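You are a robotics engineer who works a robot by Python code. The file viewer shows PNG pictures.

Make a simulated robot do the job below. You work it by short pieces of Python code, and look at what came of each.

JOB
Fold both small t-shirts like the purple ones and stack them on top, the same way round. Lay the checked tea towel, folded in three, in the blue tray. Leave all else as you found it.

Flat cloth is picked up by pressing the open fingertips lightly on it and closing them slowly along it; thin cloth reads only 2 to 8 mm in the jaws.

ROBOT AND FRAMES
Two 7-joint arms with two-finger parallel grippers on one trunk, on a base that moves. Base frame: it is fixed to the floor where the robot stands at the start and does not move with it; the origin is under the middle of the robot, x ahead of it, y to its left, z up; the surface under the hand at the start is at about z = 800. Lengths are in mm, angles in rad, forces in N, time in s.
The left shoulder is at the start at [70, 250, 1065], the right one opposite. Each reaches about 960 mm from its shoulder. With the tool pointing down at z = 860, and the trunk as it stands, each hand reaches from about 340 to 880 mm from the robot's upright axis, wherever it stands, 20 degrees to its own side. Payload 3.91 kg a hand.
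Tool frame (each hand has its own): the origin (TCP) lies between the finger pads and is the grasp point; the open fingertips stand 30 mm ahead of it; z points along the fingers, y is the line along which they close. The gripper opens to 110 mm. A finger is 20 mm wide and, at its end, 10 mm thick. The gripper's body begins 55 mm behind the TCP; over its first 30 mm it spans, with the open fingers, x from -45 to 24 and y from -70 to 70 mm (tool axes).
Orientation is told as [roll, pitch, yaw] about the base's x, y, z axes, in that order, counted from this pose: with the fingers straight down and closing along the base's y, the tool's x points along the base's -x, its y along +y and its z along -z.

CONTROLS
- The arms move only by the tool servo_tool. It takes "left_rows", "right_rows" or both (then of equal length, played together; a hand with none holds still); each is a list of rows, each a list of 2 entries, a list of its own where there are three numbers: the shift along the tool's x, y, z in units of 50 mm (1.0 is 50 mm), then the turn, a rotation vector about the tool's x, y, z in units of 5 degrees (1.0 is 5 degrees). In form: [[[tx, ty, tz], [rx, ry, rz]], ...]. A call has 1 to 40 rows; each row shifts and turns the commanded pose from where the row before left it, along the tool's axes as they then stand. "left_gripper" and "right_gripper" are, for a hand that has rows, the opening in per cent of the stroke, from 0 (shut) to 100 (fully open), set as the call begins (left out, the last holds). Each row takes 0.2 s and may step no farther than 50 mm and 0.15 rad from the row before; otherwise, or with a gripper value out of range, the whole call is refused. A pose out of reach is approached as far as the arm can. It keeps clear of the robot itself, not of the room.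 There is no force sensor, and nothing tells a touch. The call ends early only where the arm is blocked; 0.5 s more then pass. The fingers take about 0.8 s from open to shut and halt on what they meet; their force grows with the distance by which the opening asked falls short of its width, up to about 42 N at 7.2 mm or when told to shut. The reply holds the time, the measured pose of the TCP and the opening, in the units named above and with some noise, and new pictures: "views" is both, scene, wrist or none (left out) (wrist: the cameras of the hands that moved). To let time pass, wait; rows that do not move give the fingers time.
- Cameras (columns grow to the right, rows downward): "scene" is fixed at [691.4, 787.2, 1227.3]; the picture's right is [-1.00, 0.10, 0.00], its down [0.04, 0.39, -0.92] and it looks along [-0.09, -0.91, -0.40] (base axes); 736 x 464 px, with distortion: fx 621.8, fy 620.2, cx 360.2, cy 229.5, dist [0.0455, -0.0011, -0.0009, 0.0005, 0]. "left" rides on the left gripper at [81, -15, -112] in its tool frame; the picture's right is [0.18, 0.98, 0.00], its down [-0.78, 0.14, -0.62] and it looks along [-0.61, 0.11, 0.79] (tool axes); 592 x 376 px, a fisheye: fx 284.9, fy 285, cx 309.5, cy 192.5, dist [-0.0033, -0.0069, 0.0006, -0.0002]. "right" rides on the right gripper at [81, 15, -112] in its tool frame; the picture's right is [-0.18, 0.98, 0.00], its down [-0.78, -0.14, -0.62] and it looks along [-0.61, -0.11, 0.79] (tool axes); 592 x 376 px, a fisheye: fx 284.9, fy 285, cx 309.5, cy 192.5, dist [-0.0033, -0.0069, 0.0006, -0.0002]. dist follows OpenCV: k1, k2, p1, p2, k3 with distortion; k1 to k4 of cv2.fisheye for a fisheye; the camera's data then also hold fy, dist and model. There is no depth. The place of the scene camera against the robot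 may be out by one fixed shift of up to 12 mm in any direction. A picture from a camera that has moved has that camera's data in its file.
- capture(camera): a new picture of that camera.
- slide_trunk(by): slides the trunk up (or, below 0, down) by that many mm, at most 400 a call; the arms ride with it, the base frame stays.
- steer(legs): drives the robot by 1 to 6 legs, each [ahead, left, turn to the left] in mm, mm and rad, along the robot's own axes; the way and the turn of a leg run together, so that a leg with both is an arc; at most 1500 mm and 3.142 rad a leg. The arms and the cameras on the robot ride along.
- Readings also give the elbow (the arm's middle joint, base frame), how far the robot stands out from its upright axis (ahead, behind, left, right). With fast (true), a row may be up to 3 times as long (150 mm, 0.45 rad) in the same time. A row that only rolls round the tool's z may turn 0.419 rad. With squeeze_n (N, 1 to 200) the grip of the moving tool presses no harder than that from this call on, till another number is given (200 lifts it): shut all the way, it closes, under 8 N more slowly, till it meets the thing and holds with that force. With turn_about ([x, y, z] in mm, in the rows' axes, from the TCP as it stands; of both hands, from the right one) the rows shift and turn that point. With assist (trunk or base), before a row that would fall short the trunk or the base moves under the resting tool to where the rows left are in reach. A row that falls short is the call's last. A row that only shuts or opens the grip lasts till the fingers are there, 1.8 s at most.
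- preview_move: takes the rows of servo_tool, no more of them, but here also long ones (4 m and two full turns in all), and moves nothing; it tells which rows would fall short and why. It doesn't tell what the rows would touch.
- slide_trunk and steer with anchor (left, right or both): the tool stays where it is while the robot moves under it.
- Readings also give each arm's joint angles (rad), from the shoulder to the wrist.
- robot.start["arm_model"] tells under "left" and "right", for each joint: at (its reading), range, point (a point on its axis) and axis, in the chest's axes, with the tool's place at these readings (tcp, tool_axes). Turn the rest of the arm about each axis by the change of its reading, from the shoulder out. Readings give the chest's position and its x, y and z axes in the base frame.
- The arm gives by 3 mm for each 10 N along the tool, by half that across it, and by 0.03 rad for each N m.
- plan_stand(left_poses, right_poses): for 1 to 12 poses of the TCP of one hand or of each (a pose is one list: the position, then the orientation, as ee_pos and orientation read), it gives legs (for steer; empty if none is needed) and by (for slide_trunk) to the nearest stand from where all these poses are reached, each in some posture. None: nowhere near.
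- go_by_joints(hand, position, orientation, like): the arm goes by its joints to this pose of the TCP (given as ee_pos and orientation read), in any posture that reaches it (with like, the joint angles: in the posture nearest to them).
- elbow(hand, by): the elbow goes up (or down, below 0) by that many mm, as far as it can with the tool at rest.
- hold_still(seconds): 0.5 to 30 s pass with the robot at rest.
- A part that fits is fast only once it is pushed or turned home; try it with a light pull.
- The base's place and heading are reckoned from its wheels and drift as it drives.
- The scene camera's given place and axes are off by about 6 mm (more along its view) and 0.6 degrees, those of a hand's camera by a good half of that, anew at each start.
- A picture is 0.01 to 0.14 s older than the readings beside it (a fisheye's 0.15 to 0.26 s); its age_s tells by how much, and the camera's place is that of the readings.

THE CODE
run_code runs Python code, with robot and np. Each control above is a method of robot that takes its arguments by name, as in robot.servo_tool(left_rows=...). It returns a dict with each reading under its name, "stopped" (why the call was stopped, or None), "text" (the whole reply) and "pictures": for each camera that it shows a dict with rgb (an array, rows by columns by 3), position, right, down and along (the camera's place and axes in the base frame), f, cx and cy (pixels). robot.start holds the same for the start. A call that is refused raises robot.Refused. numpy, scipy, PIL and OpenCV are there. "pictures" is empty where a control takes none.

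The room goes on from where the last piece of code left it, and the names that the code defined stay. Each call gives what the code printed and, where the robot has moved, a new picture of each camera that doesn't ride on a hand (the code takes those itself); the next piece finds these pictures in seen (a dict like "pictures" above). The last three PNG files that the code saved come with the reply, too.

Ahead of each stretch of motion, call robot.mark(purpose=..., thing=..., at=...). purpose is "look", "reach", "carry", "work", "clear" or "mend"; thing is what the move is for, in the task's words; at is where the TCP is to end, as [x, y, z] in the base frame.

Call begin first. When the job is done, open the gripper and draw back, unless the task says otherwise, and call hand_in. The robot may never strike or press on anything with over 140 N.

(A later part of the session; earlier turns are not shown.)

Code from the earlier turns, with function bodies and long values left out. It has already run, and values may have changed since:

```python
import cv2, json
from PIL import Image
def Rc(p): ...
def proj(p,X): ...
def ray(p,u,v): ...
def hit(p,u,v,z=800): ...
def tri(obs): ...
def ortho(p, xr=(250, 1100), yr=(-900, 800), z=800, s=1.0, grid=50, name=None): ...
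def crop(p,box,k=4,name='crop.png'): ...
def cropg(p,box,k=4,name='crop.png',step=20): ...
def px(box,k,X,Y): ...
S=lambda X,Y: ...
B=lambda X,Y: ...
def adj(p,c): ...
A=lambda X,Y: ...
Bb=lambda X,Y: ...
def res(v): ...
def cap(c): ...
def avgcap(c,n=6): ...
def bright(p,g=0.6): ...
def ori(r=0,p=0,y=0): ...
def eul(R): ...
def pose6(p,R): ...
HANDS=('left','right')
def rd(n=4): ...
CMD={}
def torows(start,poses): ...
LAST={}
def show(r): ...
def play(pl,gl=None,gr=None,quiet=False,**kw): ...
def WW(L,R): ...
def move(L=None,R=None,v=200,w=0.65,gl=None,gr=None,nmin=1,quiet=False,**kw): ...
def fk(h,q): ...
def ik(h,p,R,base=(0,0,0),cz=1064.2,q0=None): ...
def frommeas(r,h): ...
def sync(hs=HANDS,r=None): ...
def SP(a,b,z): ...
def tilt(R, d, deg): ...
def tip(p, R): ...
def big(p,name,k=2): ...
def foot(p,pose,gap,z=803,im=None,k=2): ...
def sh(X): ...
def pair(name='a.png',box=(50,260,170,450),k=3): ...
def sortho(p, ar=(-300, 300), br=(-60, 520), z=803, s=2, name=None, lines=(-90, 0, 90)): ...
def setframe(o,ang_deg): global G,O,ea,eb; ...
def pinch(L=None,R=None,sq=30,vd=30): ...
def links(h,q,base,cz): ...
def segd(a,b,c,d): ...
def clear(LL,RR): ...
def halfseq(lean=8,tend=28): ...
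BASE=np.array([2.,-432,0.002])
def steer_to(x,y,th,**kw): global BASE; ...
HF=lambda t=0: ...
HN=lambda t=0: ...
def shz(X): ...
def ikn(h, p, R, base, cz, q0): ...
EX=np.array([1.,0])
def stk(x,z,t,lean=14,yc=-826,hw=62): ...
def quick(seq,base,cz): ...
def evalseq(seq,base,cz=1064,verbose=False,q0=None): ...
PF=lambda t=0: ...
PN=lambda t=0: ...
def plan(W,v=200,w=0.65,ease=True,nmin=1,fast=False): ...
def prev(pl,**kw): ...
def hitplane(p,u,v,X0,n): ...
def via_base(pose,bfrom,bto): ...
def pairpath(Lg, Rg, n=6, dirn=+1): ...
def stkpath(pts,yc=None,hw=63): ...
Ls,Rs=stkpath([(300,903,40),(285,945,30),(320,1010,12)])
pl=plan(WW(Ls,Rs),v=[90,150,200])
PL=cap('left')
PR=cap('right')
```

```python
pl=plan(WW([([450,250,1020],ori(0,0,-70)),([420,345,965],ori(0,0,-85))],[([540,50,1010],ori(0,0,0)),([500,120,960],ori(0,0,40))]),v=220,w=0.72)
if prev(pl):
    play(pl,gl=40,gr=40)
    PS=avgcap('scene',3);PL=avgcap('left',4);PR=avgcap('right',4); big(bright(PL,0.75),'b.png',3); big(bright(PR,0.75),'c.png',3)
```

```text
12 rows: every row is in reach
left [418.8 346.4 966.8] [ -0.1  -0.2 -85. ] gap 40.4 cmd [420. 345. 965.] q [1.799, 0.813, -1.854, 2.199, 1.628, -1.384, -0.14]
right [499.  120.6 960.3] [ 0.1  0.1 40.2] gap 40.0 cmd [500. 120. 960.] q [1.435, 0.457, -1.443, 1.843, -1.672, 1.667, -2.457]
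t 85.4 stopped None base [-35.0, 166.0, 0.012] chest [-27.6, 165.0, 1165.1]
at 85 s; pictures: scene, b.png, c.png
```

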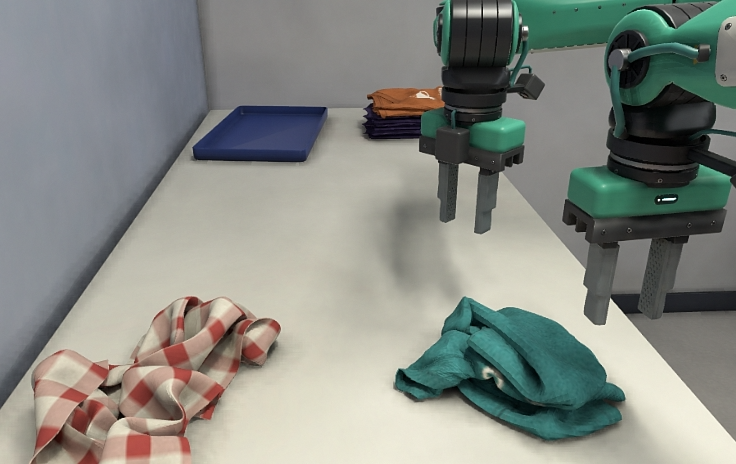

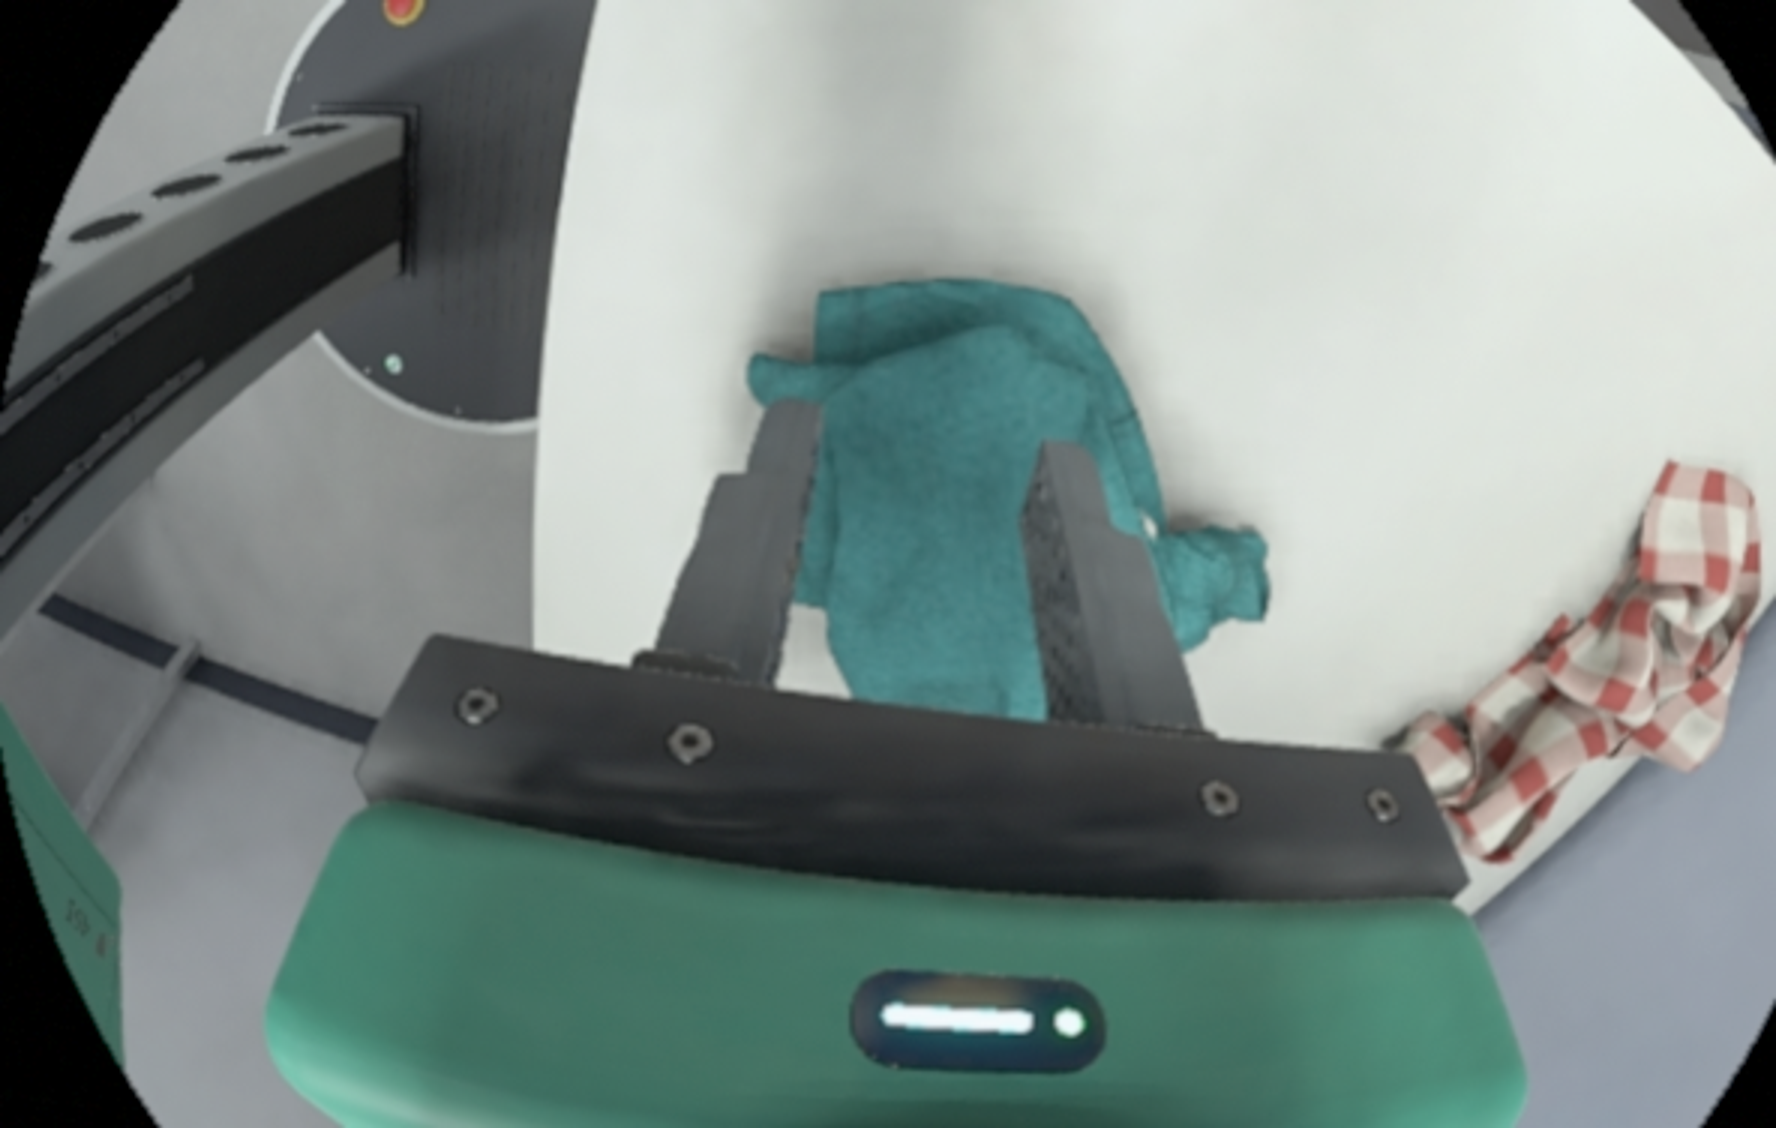

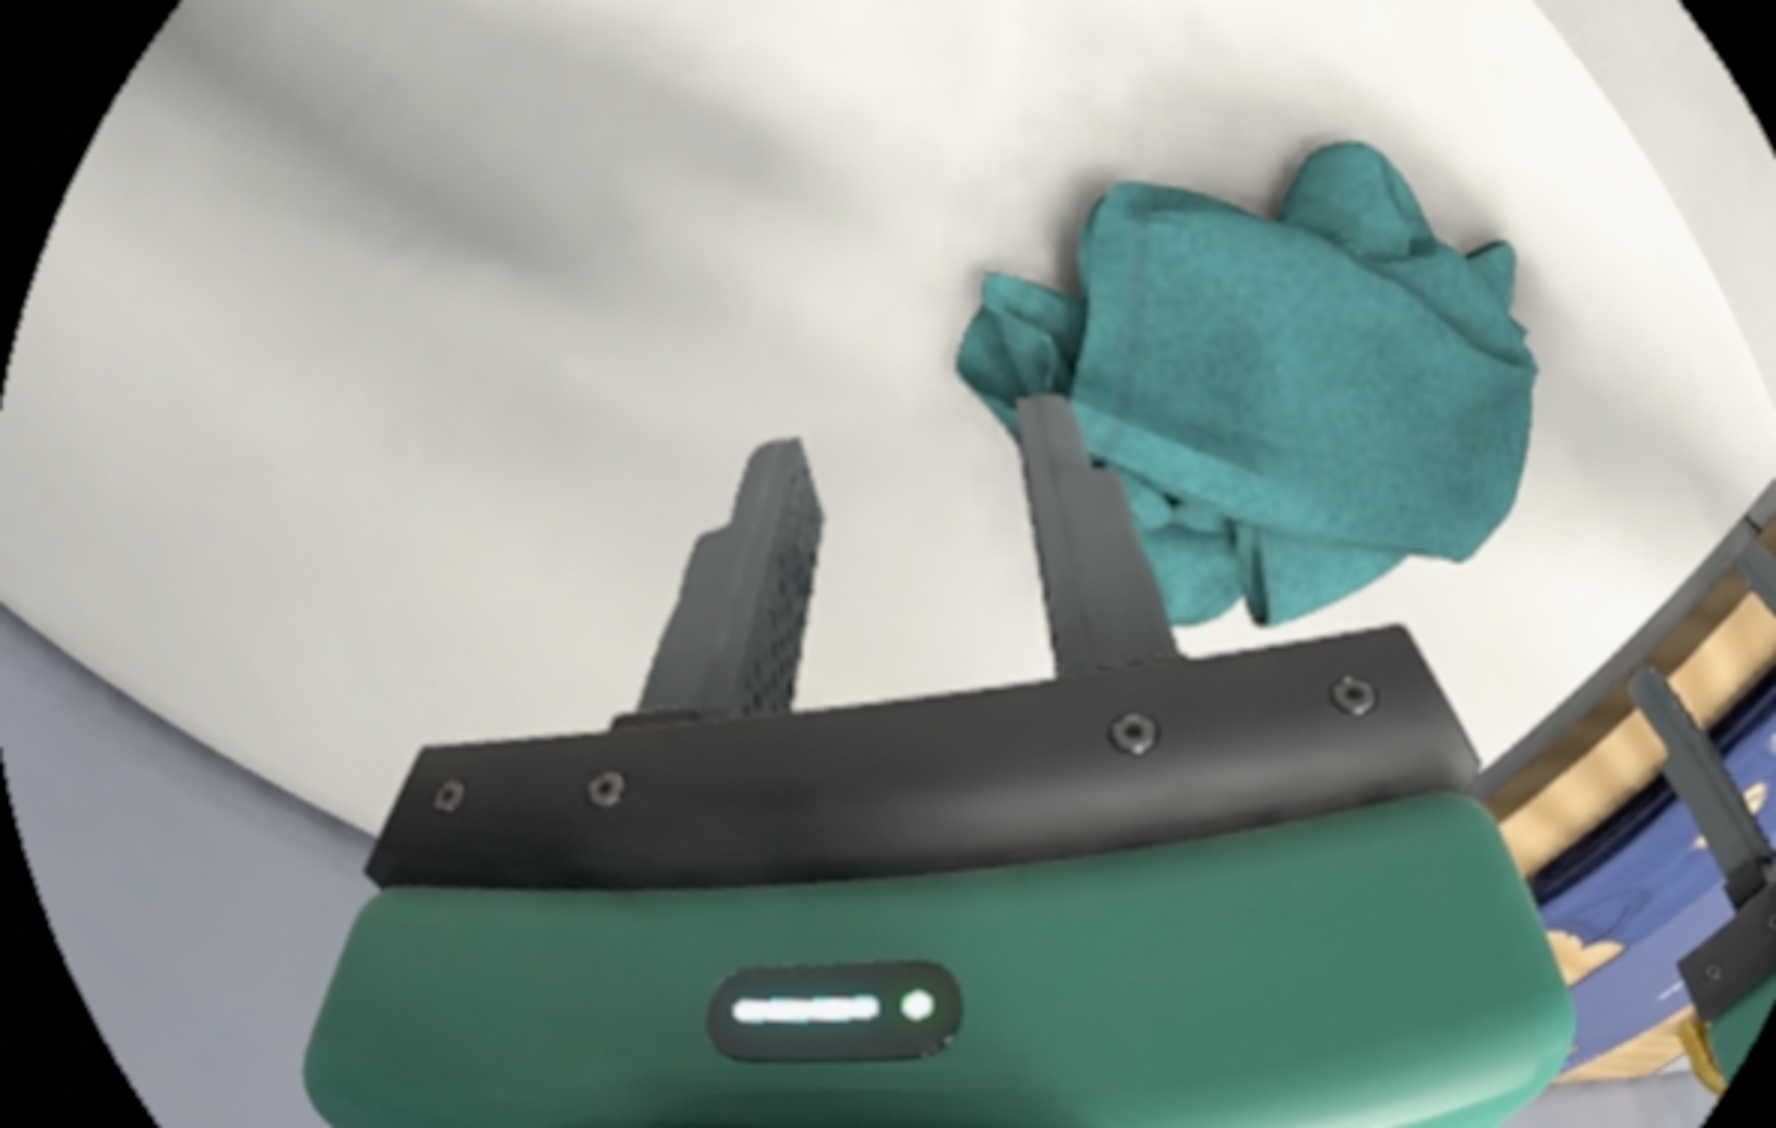

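```python
def enh(p,ch=1,lo=None,hi=None,box=None):
    q=dict(p); g=p['rgb'].astype(float); m=g[...,1]*0.55+g[...,2]*0.45
    lo=lo or 20; hi=hi or 150
    m=np.clip((m-lo)/(hi-lo),0,1)**0.85
    m=m+1.2*(m-cv2.GaussianBlur(m,(0,0),3)); q['rgb']=np.dstack([np.clip(m*255,0,255).astype(np.uint8)]*3); return q
cropg(enh(PR),(305,35,525,220),7,'a.png'); cropg(enh(PL),(240,80,440,250),7,'b.png'); cropg(enh(PS,lo=5,hi=130),(385,285,635,450),6,'c.png')
```

```text
at 85 s; pictures: a.png, b.png, c.png
```

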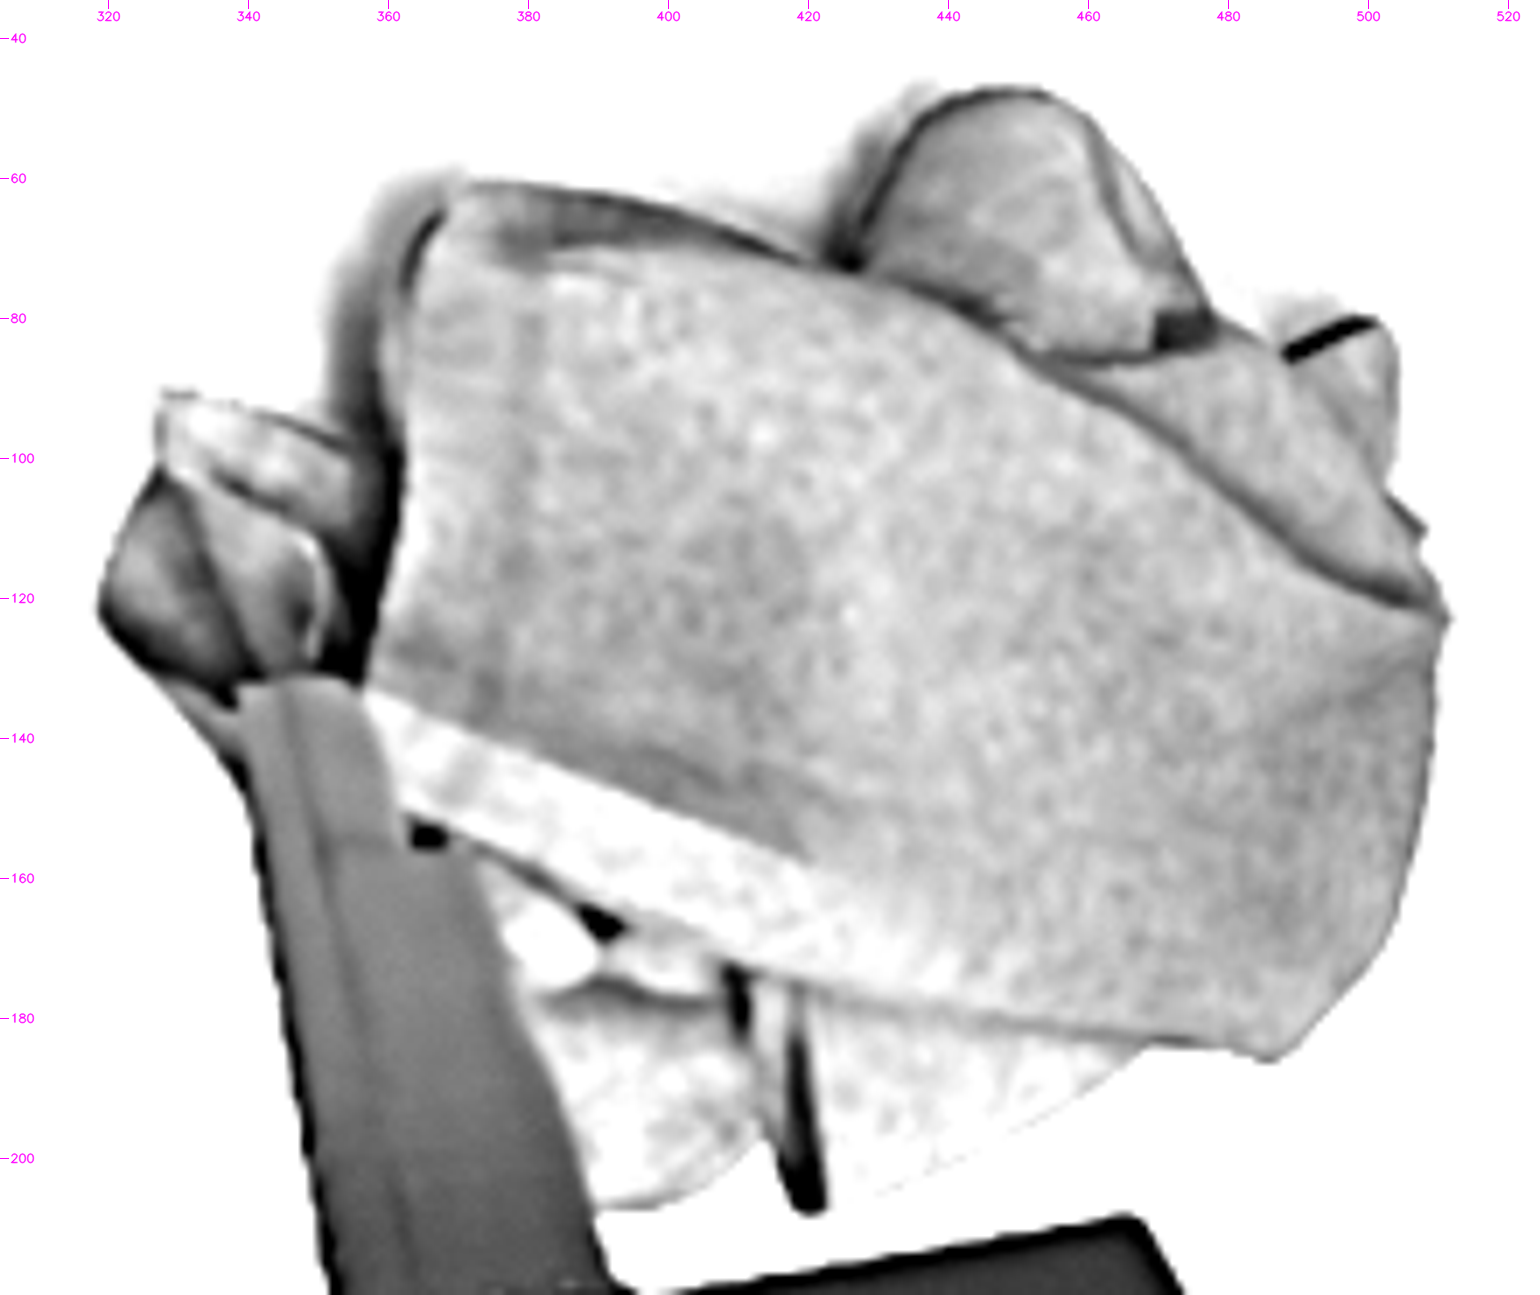

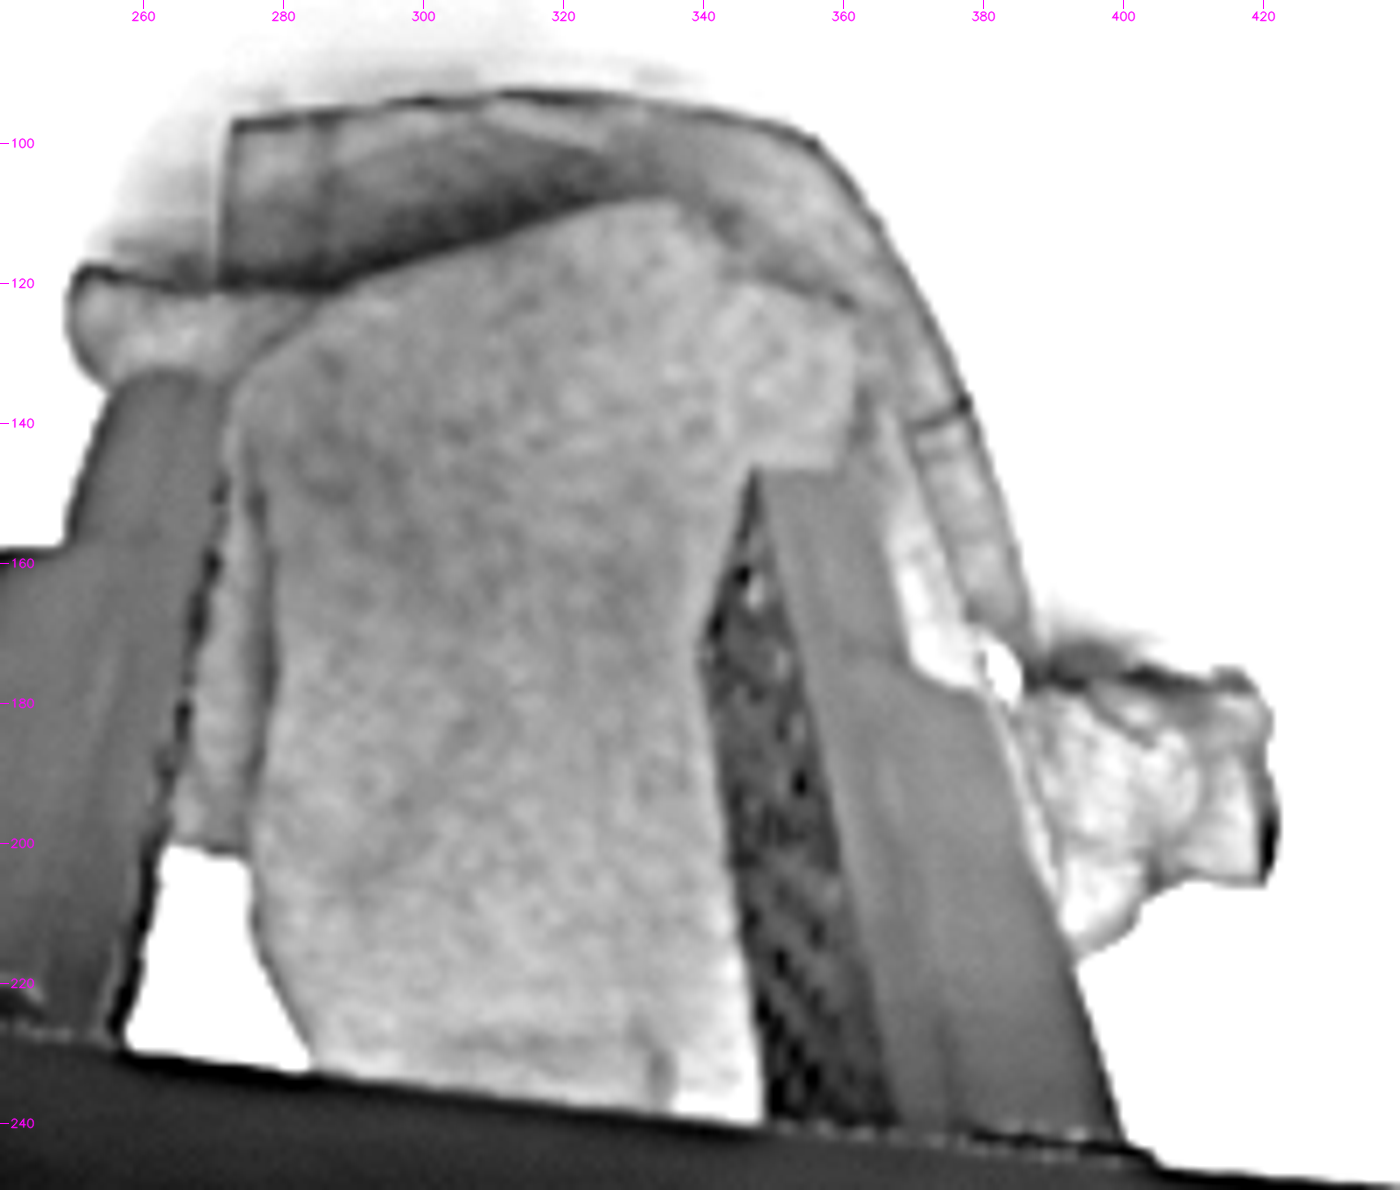

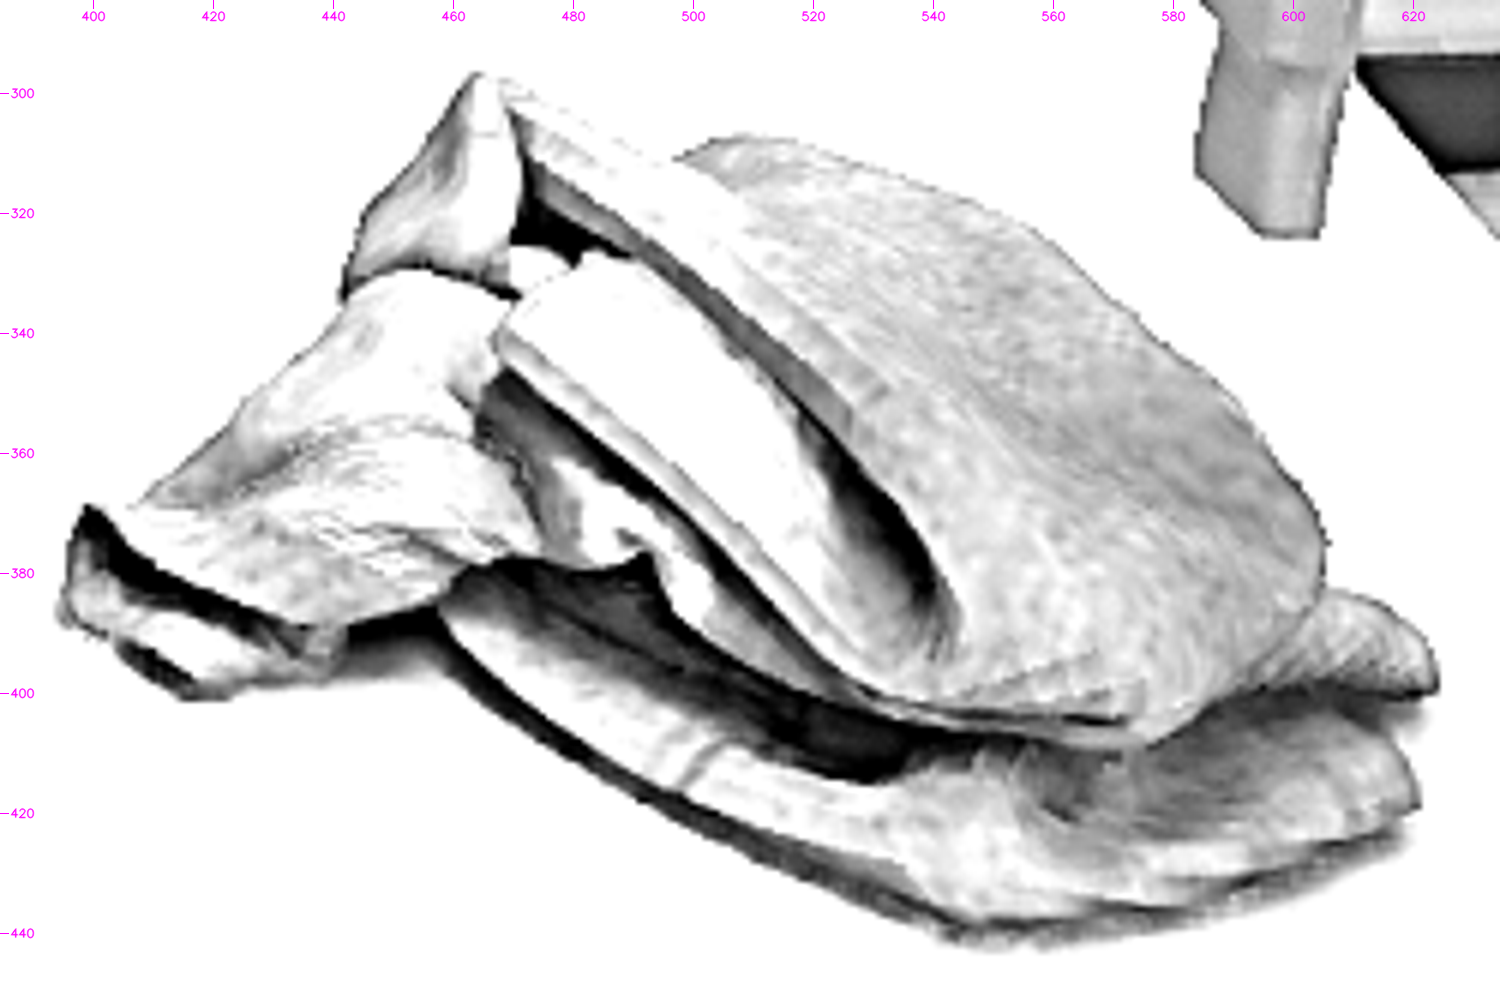

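```python
print('B corner',hit(PL,272,97,806).round(0),hit(PS,621.5,419,806).round(0),hit(PR,508,110,806).round(0),tri([(PL,272,97),(PR,508,110)]))
print('towel corner',hit(PL,1670/3,462/3,802).round(0))
print('A',tri([(PL,420,205),(PS,399,368)]),tri([(PL,418,176),(PS,440,392)]),tri([(PL,418,176),(PS,418,400)]))
a=ortho(bright(PL,.75),xr=(330,650),yr=(100,400),z=812,s=2.6); b=ortho(bright(PS,.75),xr=(330,650),yr=(100,400),z=812,s=2.6); Image.fromarray(np.hstack([a,b])).save('a.png')
```

```text
B corner [387. 327. 806.] [387. 330. 806.] [386. 322. 806.] (array([386.1636973 , 325.74205576, 801.60237896]), [0.3973910432073102, 0.3973950204757878])
towel corner [794. 385. 802.]
A (array([594.21999648, 245.85699269, 817.94646745]), [0.4795302112232481, 0.4783818387465211]) (array([561.65437731, 292.64441144, 824.68335598]), [3.070890490111922, 3.0707965124641574]) (array([579.19072271, 277.45509959, 800.91565624]), [0.6216174571299369, 0.6206962410673827])
at 85 s; pictures: a.png
```

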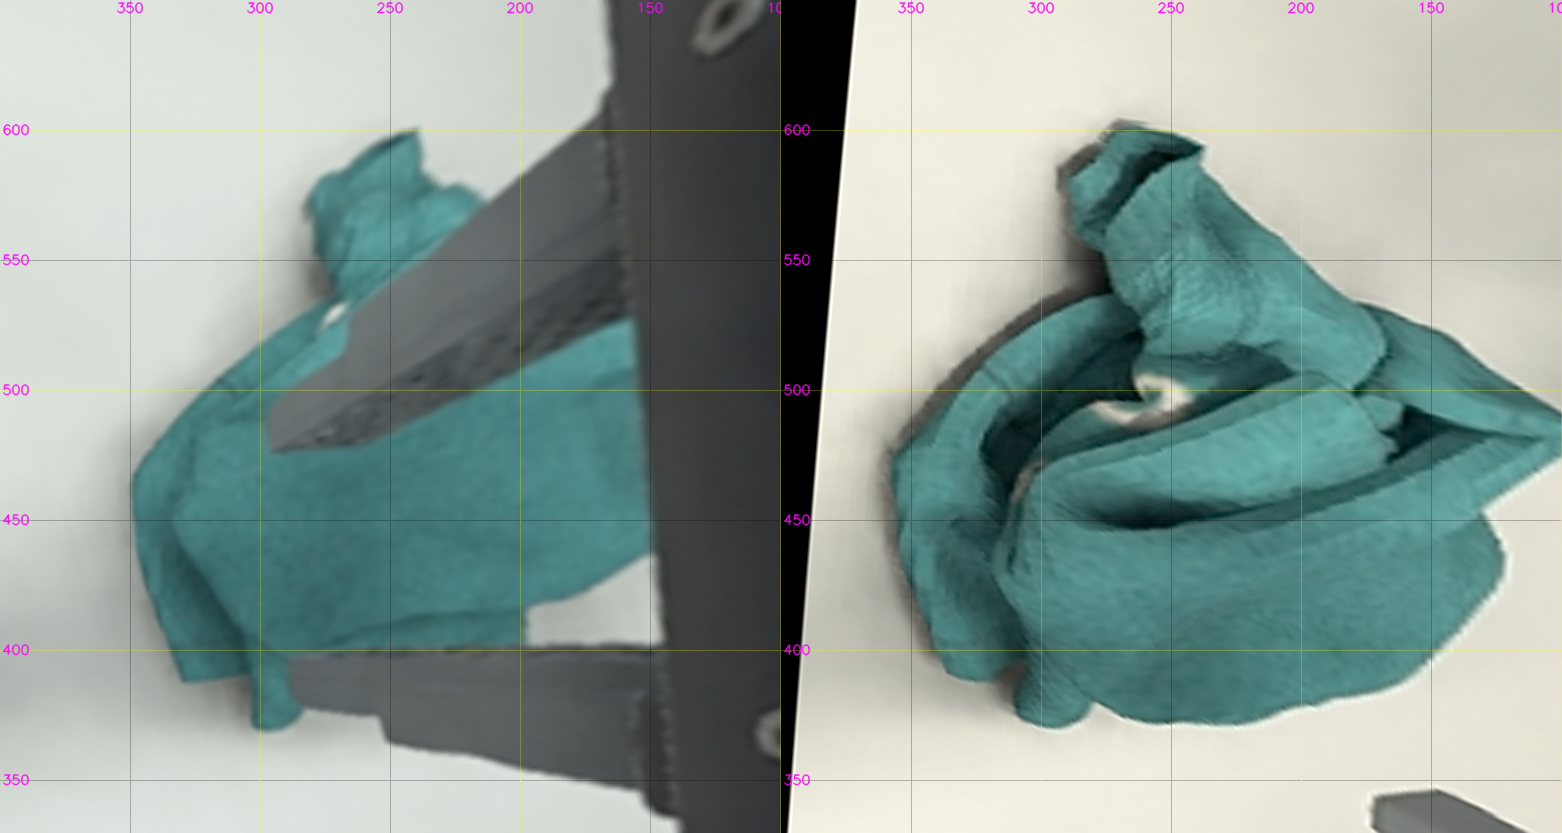

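```python
robot.mark(purpose="reach",thing="teal t-shirt",at=[401,326,830])
GLb=ori(0,0,-82); GRa=ori(0,0,37)
pl=plan(WW([tip([408,335,890],GLb),tip([401,328,845],GLb)],[tip([565,225,915],GRa),tip([573,257,850],GRa)]),v=[200,130])
print(evalseq([(pl['left'][-1],pl['right'][-1])],BASE,1166,True))
if prev(pl):
    play(pl,gl=28,gr=72)
    PS=cap('scene');PL=avgcap('left',3);PR=avgcap('right',3)
    Image.fromarray(foot(bright(PL,.75),CMD['left'],28,806,k=4)[200:950,800:1800]).save('b.png'); Image.fromarray(foot(bright(PR,.75),CMD['right'],72,806,k=4)[200:950,700:1700]).save('c.png')
```

```text
[401. 328. 875.] [ 1.5   0.77 -1.81  2.2   1.36 -1.37  0.01] [573. 257. 880.] [ 1.41  0.07 -1.6   1.3  -1.71  1.49 -2.53] clear 30 err 0.0 elbow [ 440.  -87. 1103.]
(30, 0.0, -87)
7 rows: every row is in reach
left [398.4 328.1 875.4] [  0.2  -0.2 -81.9] gap 28.3 cmd [401. 328. 875.] q [1.637, 0.745, -1.951, 2.208, 1.401, -1.269, 0.035]
right [571.2 259.1 880.4] [-0.3  0.2 37.1] gap 71.7 cmd [573. 257. 880.] q [1.37, 0.07, -1.532, 1.314, -1.777, 1.546, -2.532]
t 87.9 stopped None base [-35.0, 166.0, 0.012] chest [-26.5, 164.4, 1166.1]
at 88 s; pictures: scene, b.png, c.png
```

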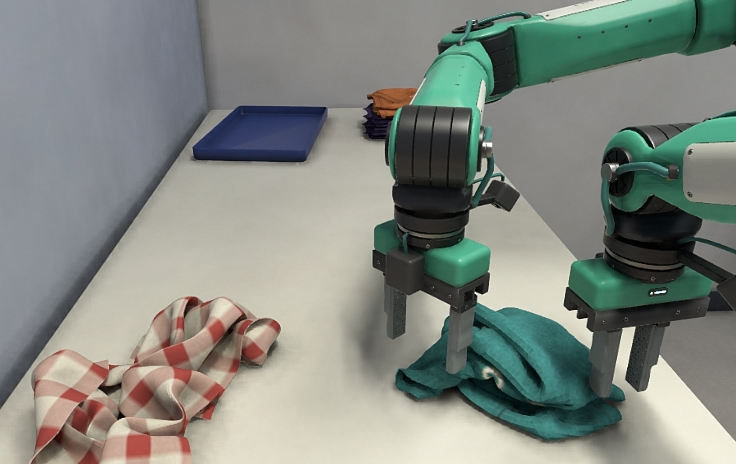

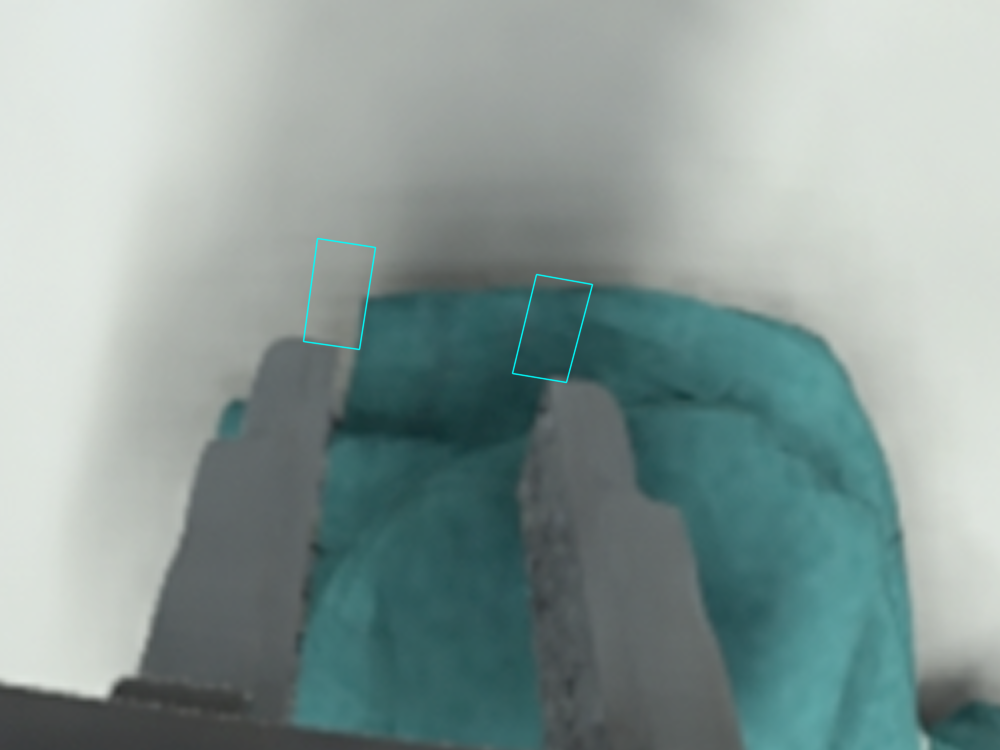

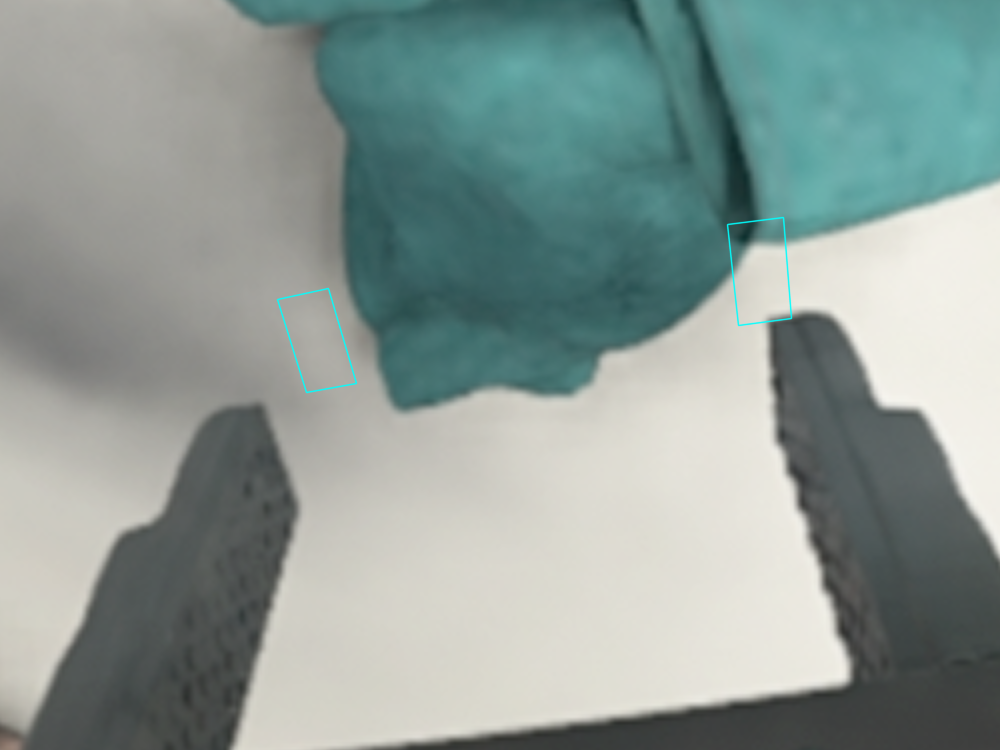

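```python
MK=dict(purpose="work",thing="teal t-shirt",at=[560,400,1230])
pinch(tip([407,324,799.5],GLb),tip([574,258,802.5],GRa),vd=50,sq=40)
PS=cap('scene');PL=cap('left');PR=cap('right'); pair('b.png',(40,260,170,450),3)
```

```text
touch z [(833.9, np.float64(829.5)), (830.7, np.float64(832.5))]
left [407.4 323.8 833.9] [  0.6  -0.7 -81.9] gap 2.9 cmd [407.  324.  829.5] q [1.557, 0.717, -1.977, 2.149, 1.309, -1.22, 0.038]
right [572.7 258.3 830.4] [ 0.   0.2 37.1] gap 4.3 cmd [574.  258.  832.5] q [1.311, 0.058, -1.574, 1.264, -1.817, 1.475, -2.559]
t 91.8 stopped None base [-35.0, 166.0, 0.012] chest [-27.5, 164.9, 1167.5]
at 92 s; pictures: scene, b.png
```

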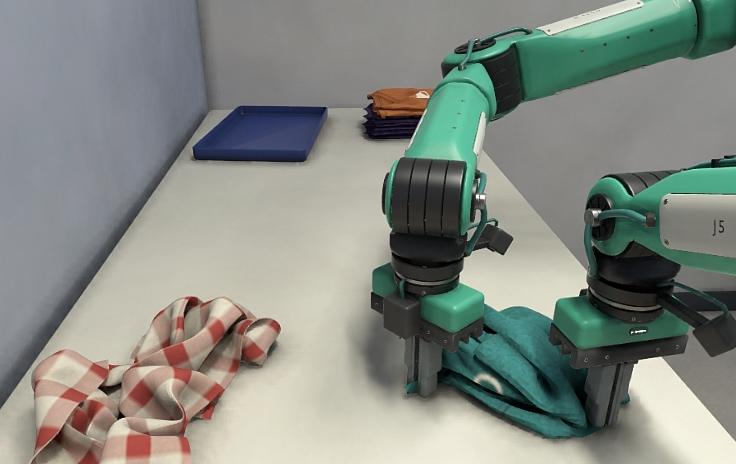

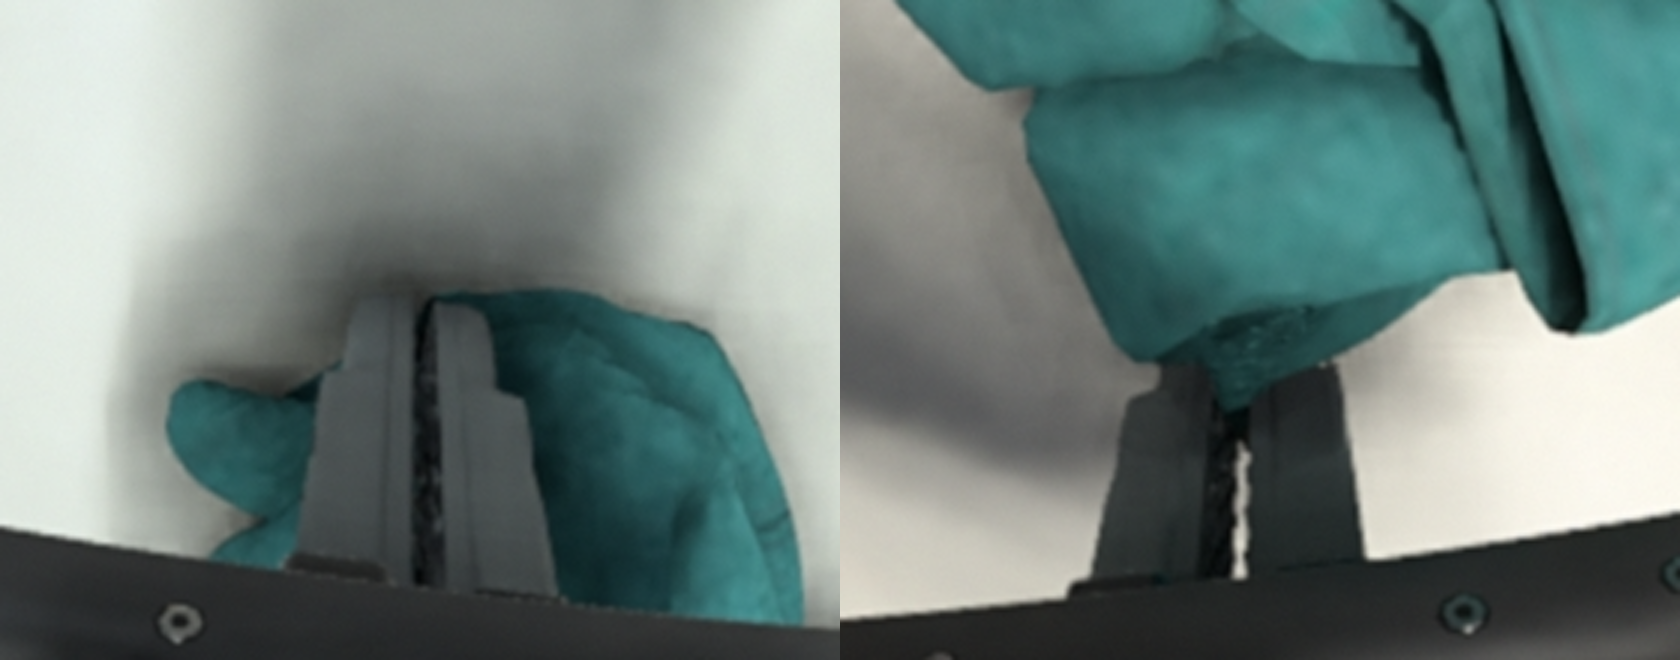

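```python
Ls=[tip([420,345,900],ori(0,0,-100)),tip([480,350,1020],tilt(ori(0,0,-135),EX,8)),tip([540,345,1110],tilt(ori(0,0,-170),EX,15))]
Rs=[tip([588,205,900],ori(0,0,5)),tip([580,85,1020],tilt(ori(0,0,-40),EX,8)),tip([540,-55,1110],tilt(ori(0,0,-80),EX,15))]
pl=plan(WW(Ls,Rs),v=170,w=0.7)
print(evalseq(list(zip(Ls,Rs)),BASE,1166,True))
def trunk(by):
    r=robot.slide_trunk(by=by); LAST['r']=r
    for h in HANDS: CMD[h]=(CMD[h][0]+[0,0,by],CMD[h][1])
    show(r)
if prev(pl):
    play(pl); trunk(100)
    PS=cap('scene');PL=cap('left');PR=cap('right'); big(bright(PL,.75),'b.png'); big(bright(PR,.75),'c.png')
```

```text
[420. 345. 930.] [ 1.57  0.82 -1.71  2.18  1.49 -1.45 -0.4 ] [588. 205. 930.] [ 1.46  0.19 -1.53  1.39 -1.68  1.57 -2.02] clear 63 err 0.0 elbow [ 440. -135. 1123.]
[ 476.  350. 1050.] [ 1.79  0.81 -1.63  2.09  1.62 -1.54 -1.1 ] [ 576.   85. 1050.] [ 1.66  0.5  -1.51  1.7  -1.6   1.62 -1.23] clear 103 err 0.0 elbow [ 406. -255. 1202.]
[ 532.  345. 1139.] [ 1.94  0.75 -1.61  1.91  1.66 -1.57 -1.81] [ 532.  -55. 1139.] [ 1.9   0.87 -1.55  1.95 -1.51  1.62 -0.65] clear 211 err 0.0 elbow [ 307. -374. 1254.]
(63, 0.0, -374)
16 rows: every row is in reach
left [ 528.9  337.9 1142. ] [   5.3   14.1 -169.7] gap 4.3 cmd [ 532.2  345.  1139. ] q [1.998, 0.749, -1.669, 1.922, 1.71, -1.494, -1.819]
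right [ 529.8  -44.8 1140.6] [ 15.4  -1.3 -79.7] gap 3.6 cmd [ 532.2  -55.  1139. ] q [1.653, 0.834, -1.232, 1.962, -1.604, 1.78, -0.632]
t 95.5 stopped None base [-35.0, 166.0, 0.012] chest [-27.5, 164.1, 1167.4]
left [ 529.9  337.8 1239.8] [   5.3   14.2 -169.7] gap 4.3 cmd [ 532.2  345.  1239. ] q [2.005, 0.749, -1.679, 1.923, 1.71, -1.487, -1.817]
right [ 531.1  -45.6 1239.1] [ 15.4  -1.3 -79.7] gap 3.6 cmd [ 532.2  -55.  1239. ] q [1.656, 0.836, -1.237, 1.962, -1.602, 1.777, -0.634]
t 97.3 stopped None base [-35.0, 166.0, 0.012] chest [-25.4, 163.2, 1266.2]
at 97 s; pictures: scene, b.png, c.png
```

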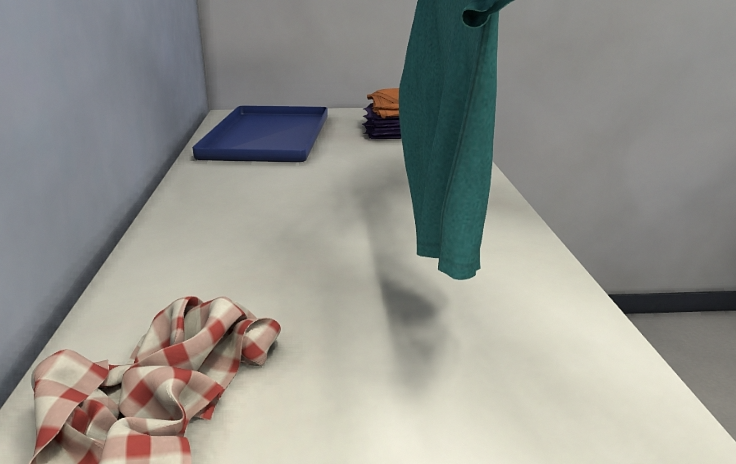

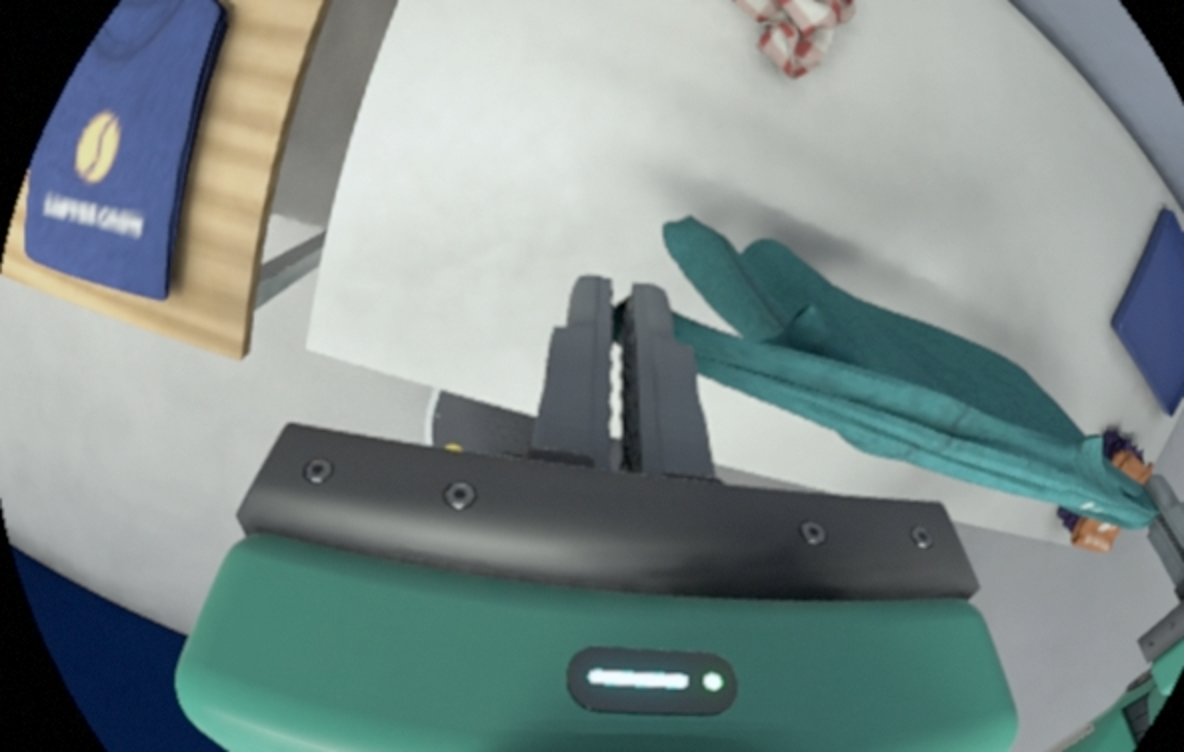

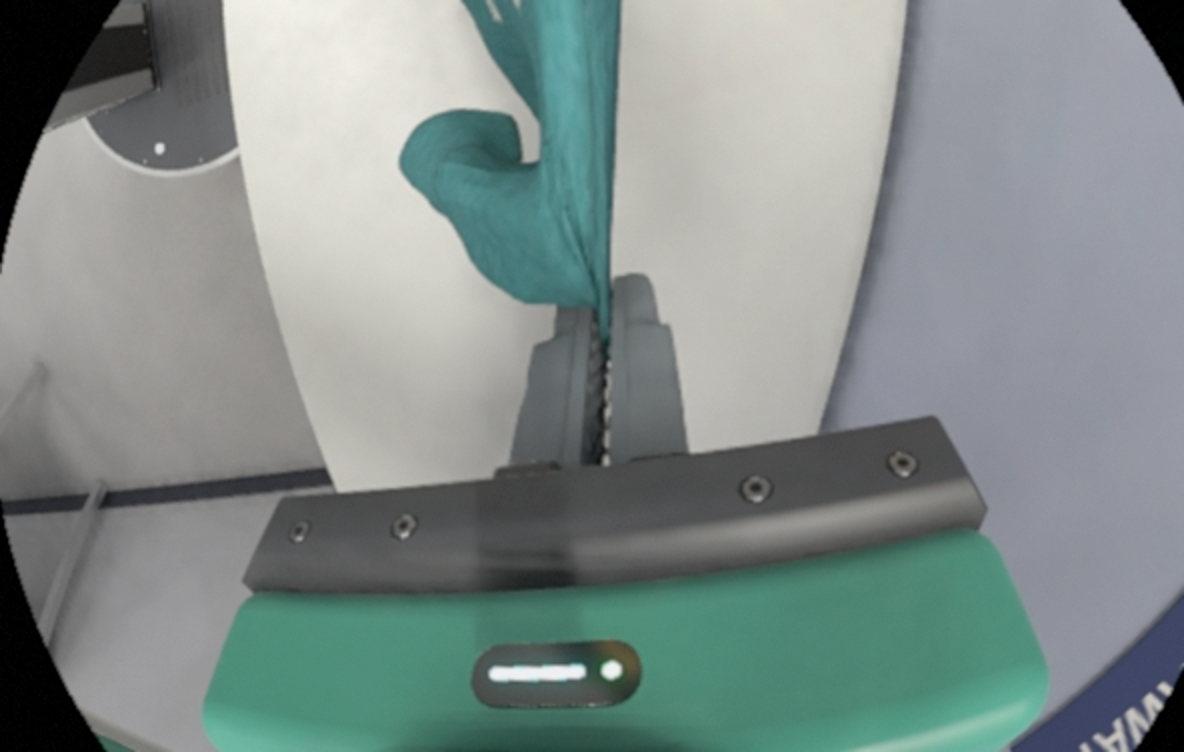

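```python
move(L=[(CMD['left'][0]+[0,-15,0],None)],R=[(CMD['right'][0]+[0,15,0],None)],v=80)
PS=avgcap('scene',3);PL=avgcap('left',4);PR=avgcap('right',4)
cropg(bright(PL,.7),(310,90,592,290),5,'a.png'); cropg(bright(PR,.7),(180,0,360,190),6,'b.png'); cropg(bright(PS,.6),(360,0,560,300),4,'c.png')
```

```text
left [ 532.3  327.1 1241.1] [   4.2   14.5 -169.8] gap 2.2 cmd [ 532.2  330.  1239. ] q [2.005, 0.714, -1.679, 1.911, 1.705, -1.503, -1.794]
right [ 531.5  -33.6 1240.4] [ 15.1  -1.8 -80. ] gap 3.6 cmd [ 532.2  -40.  1239. ] q [1.663, 0.803, -1.244, 1.953, -1.609, 1.789, -0.607]
t 98.7 stopped None base [-35.0, 166.0, 0.012] chest [-25.1, 163.2, 1266.2]
at 99 s; pictures: scene, a.png, b.png, c.png
```

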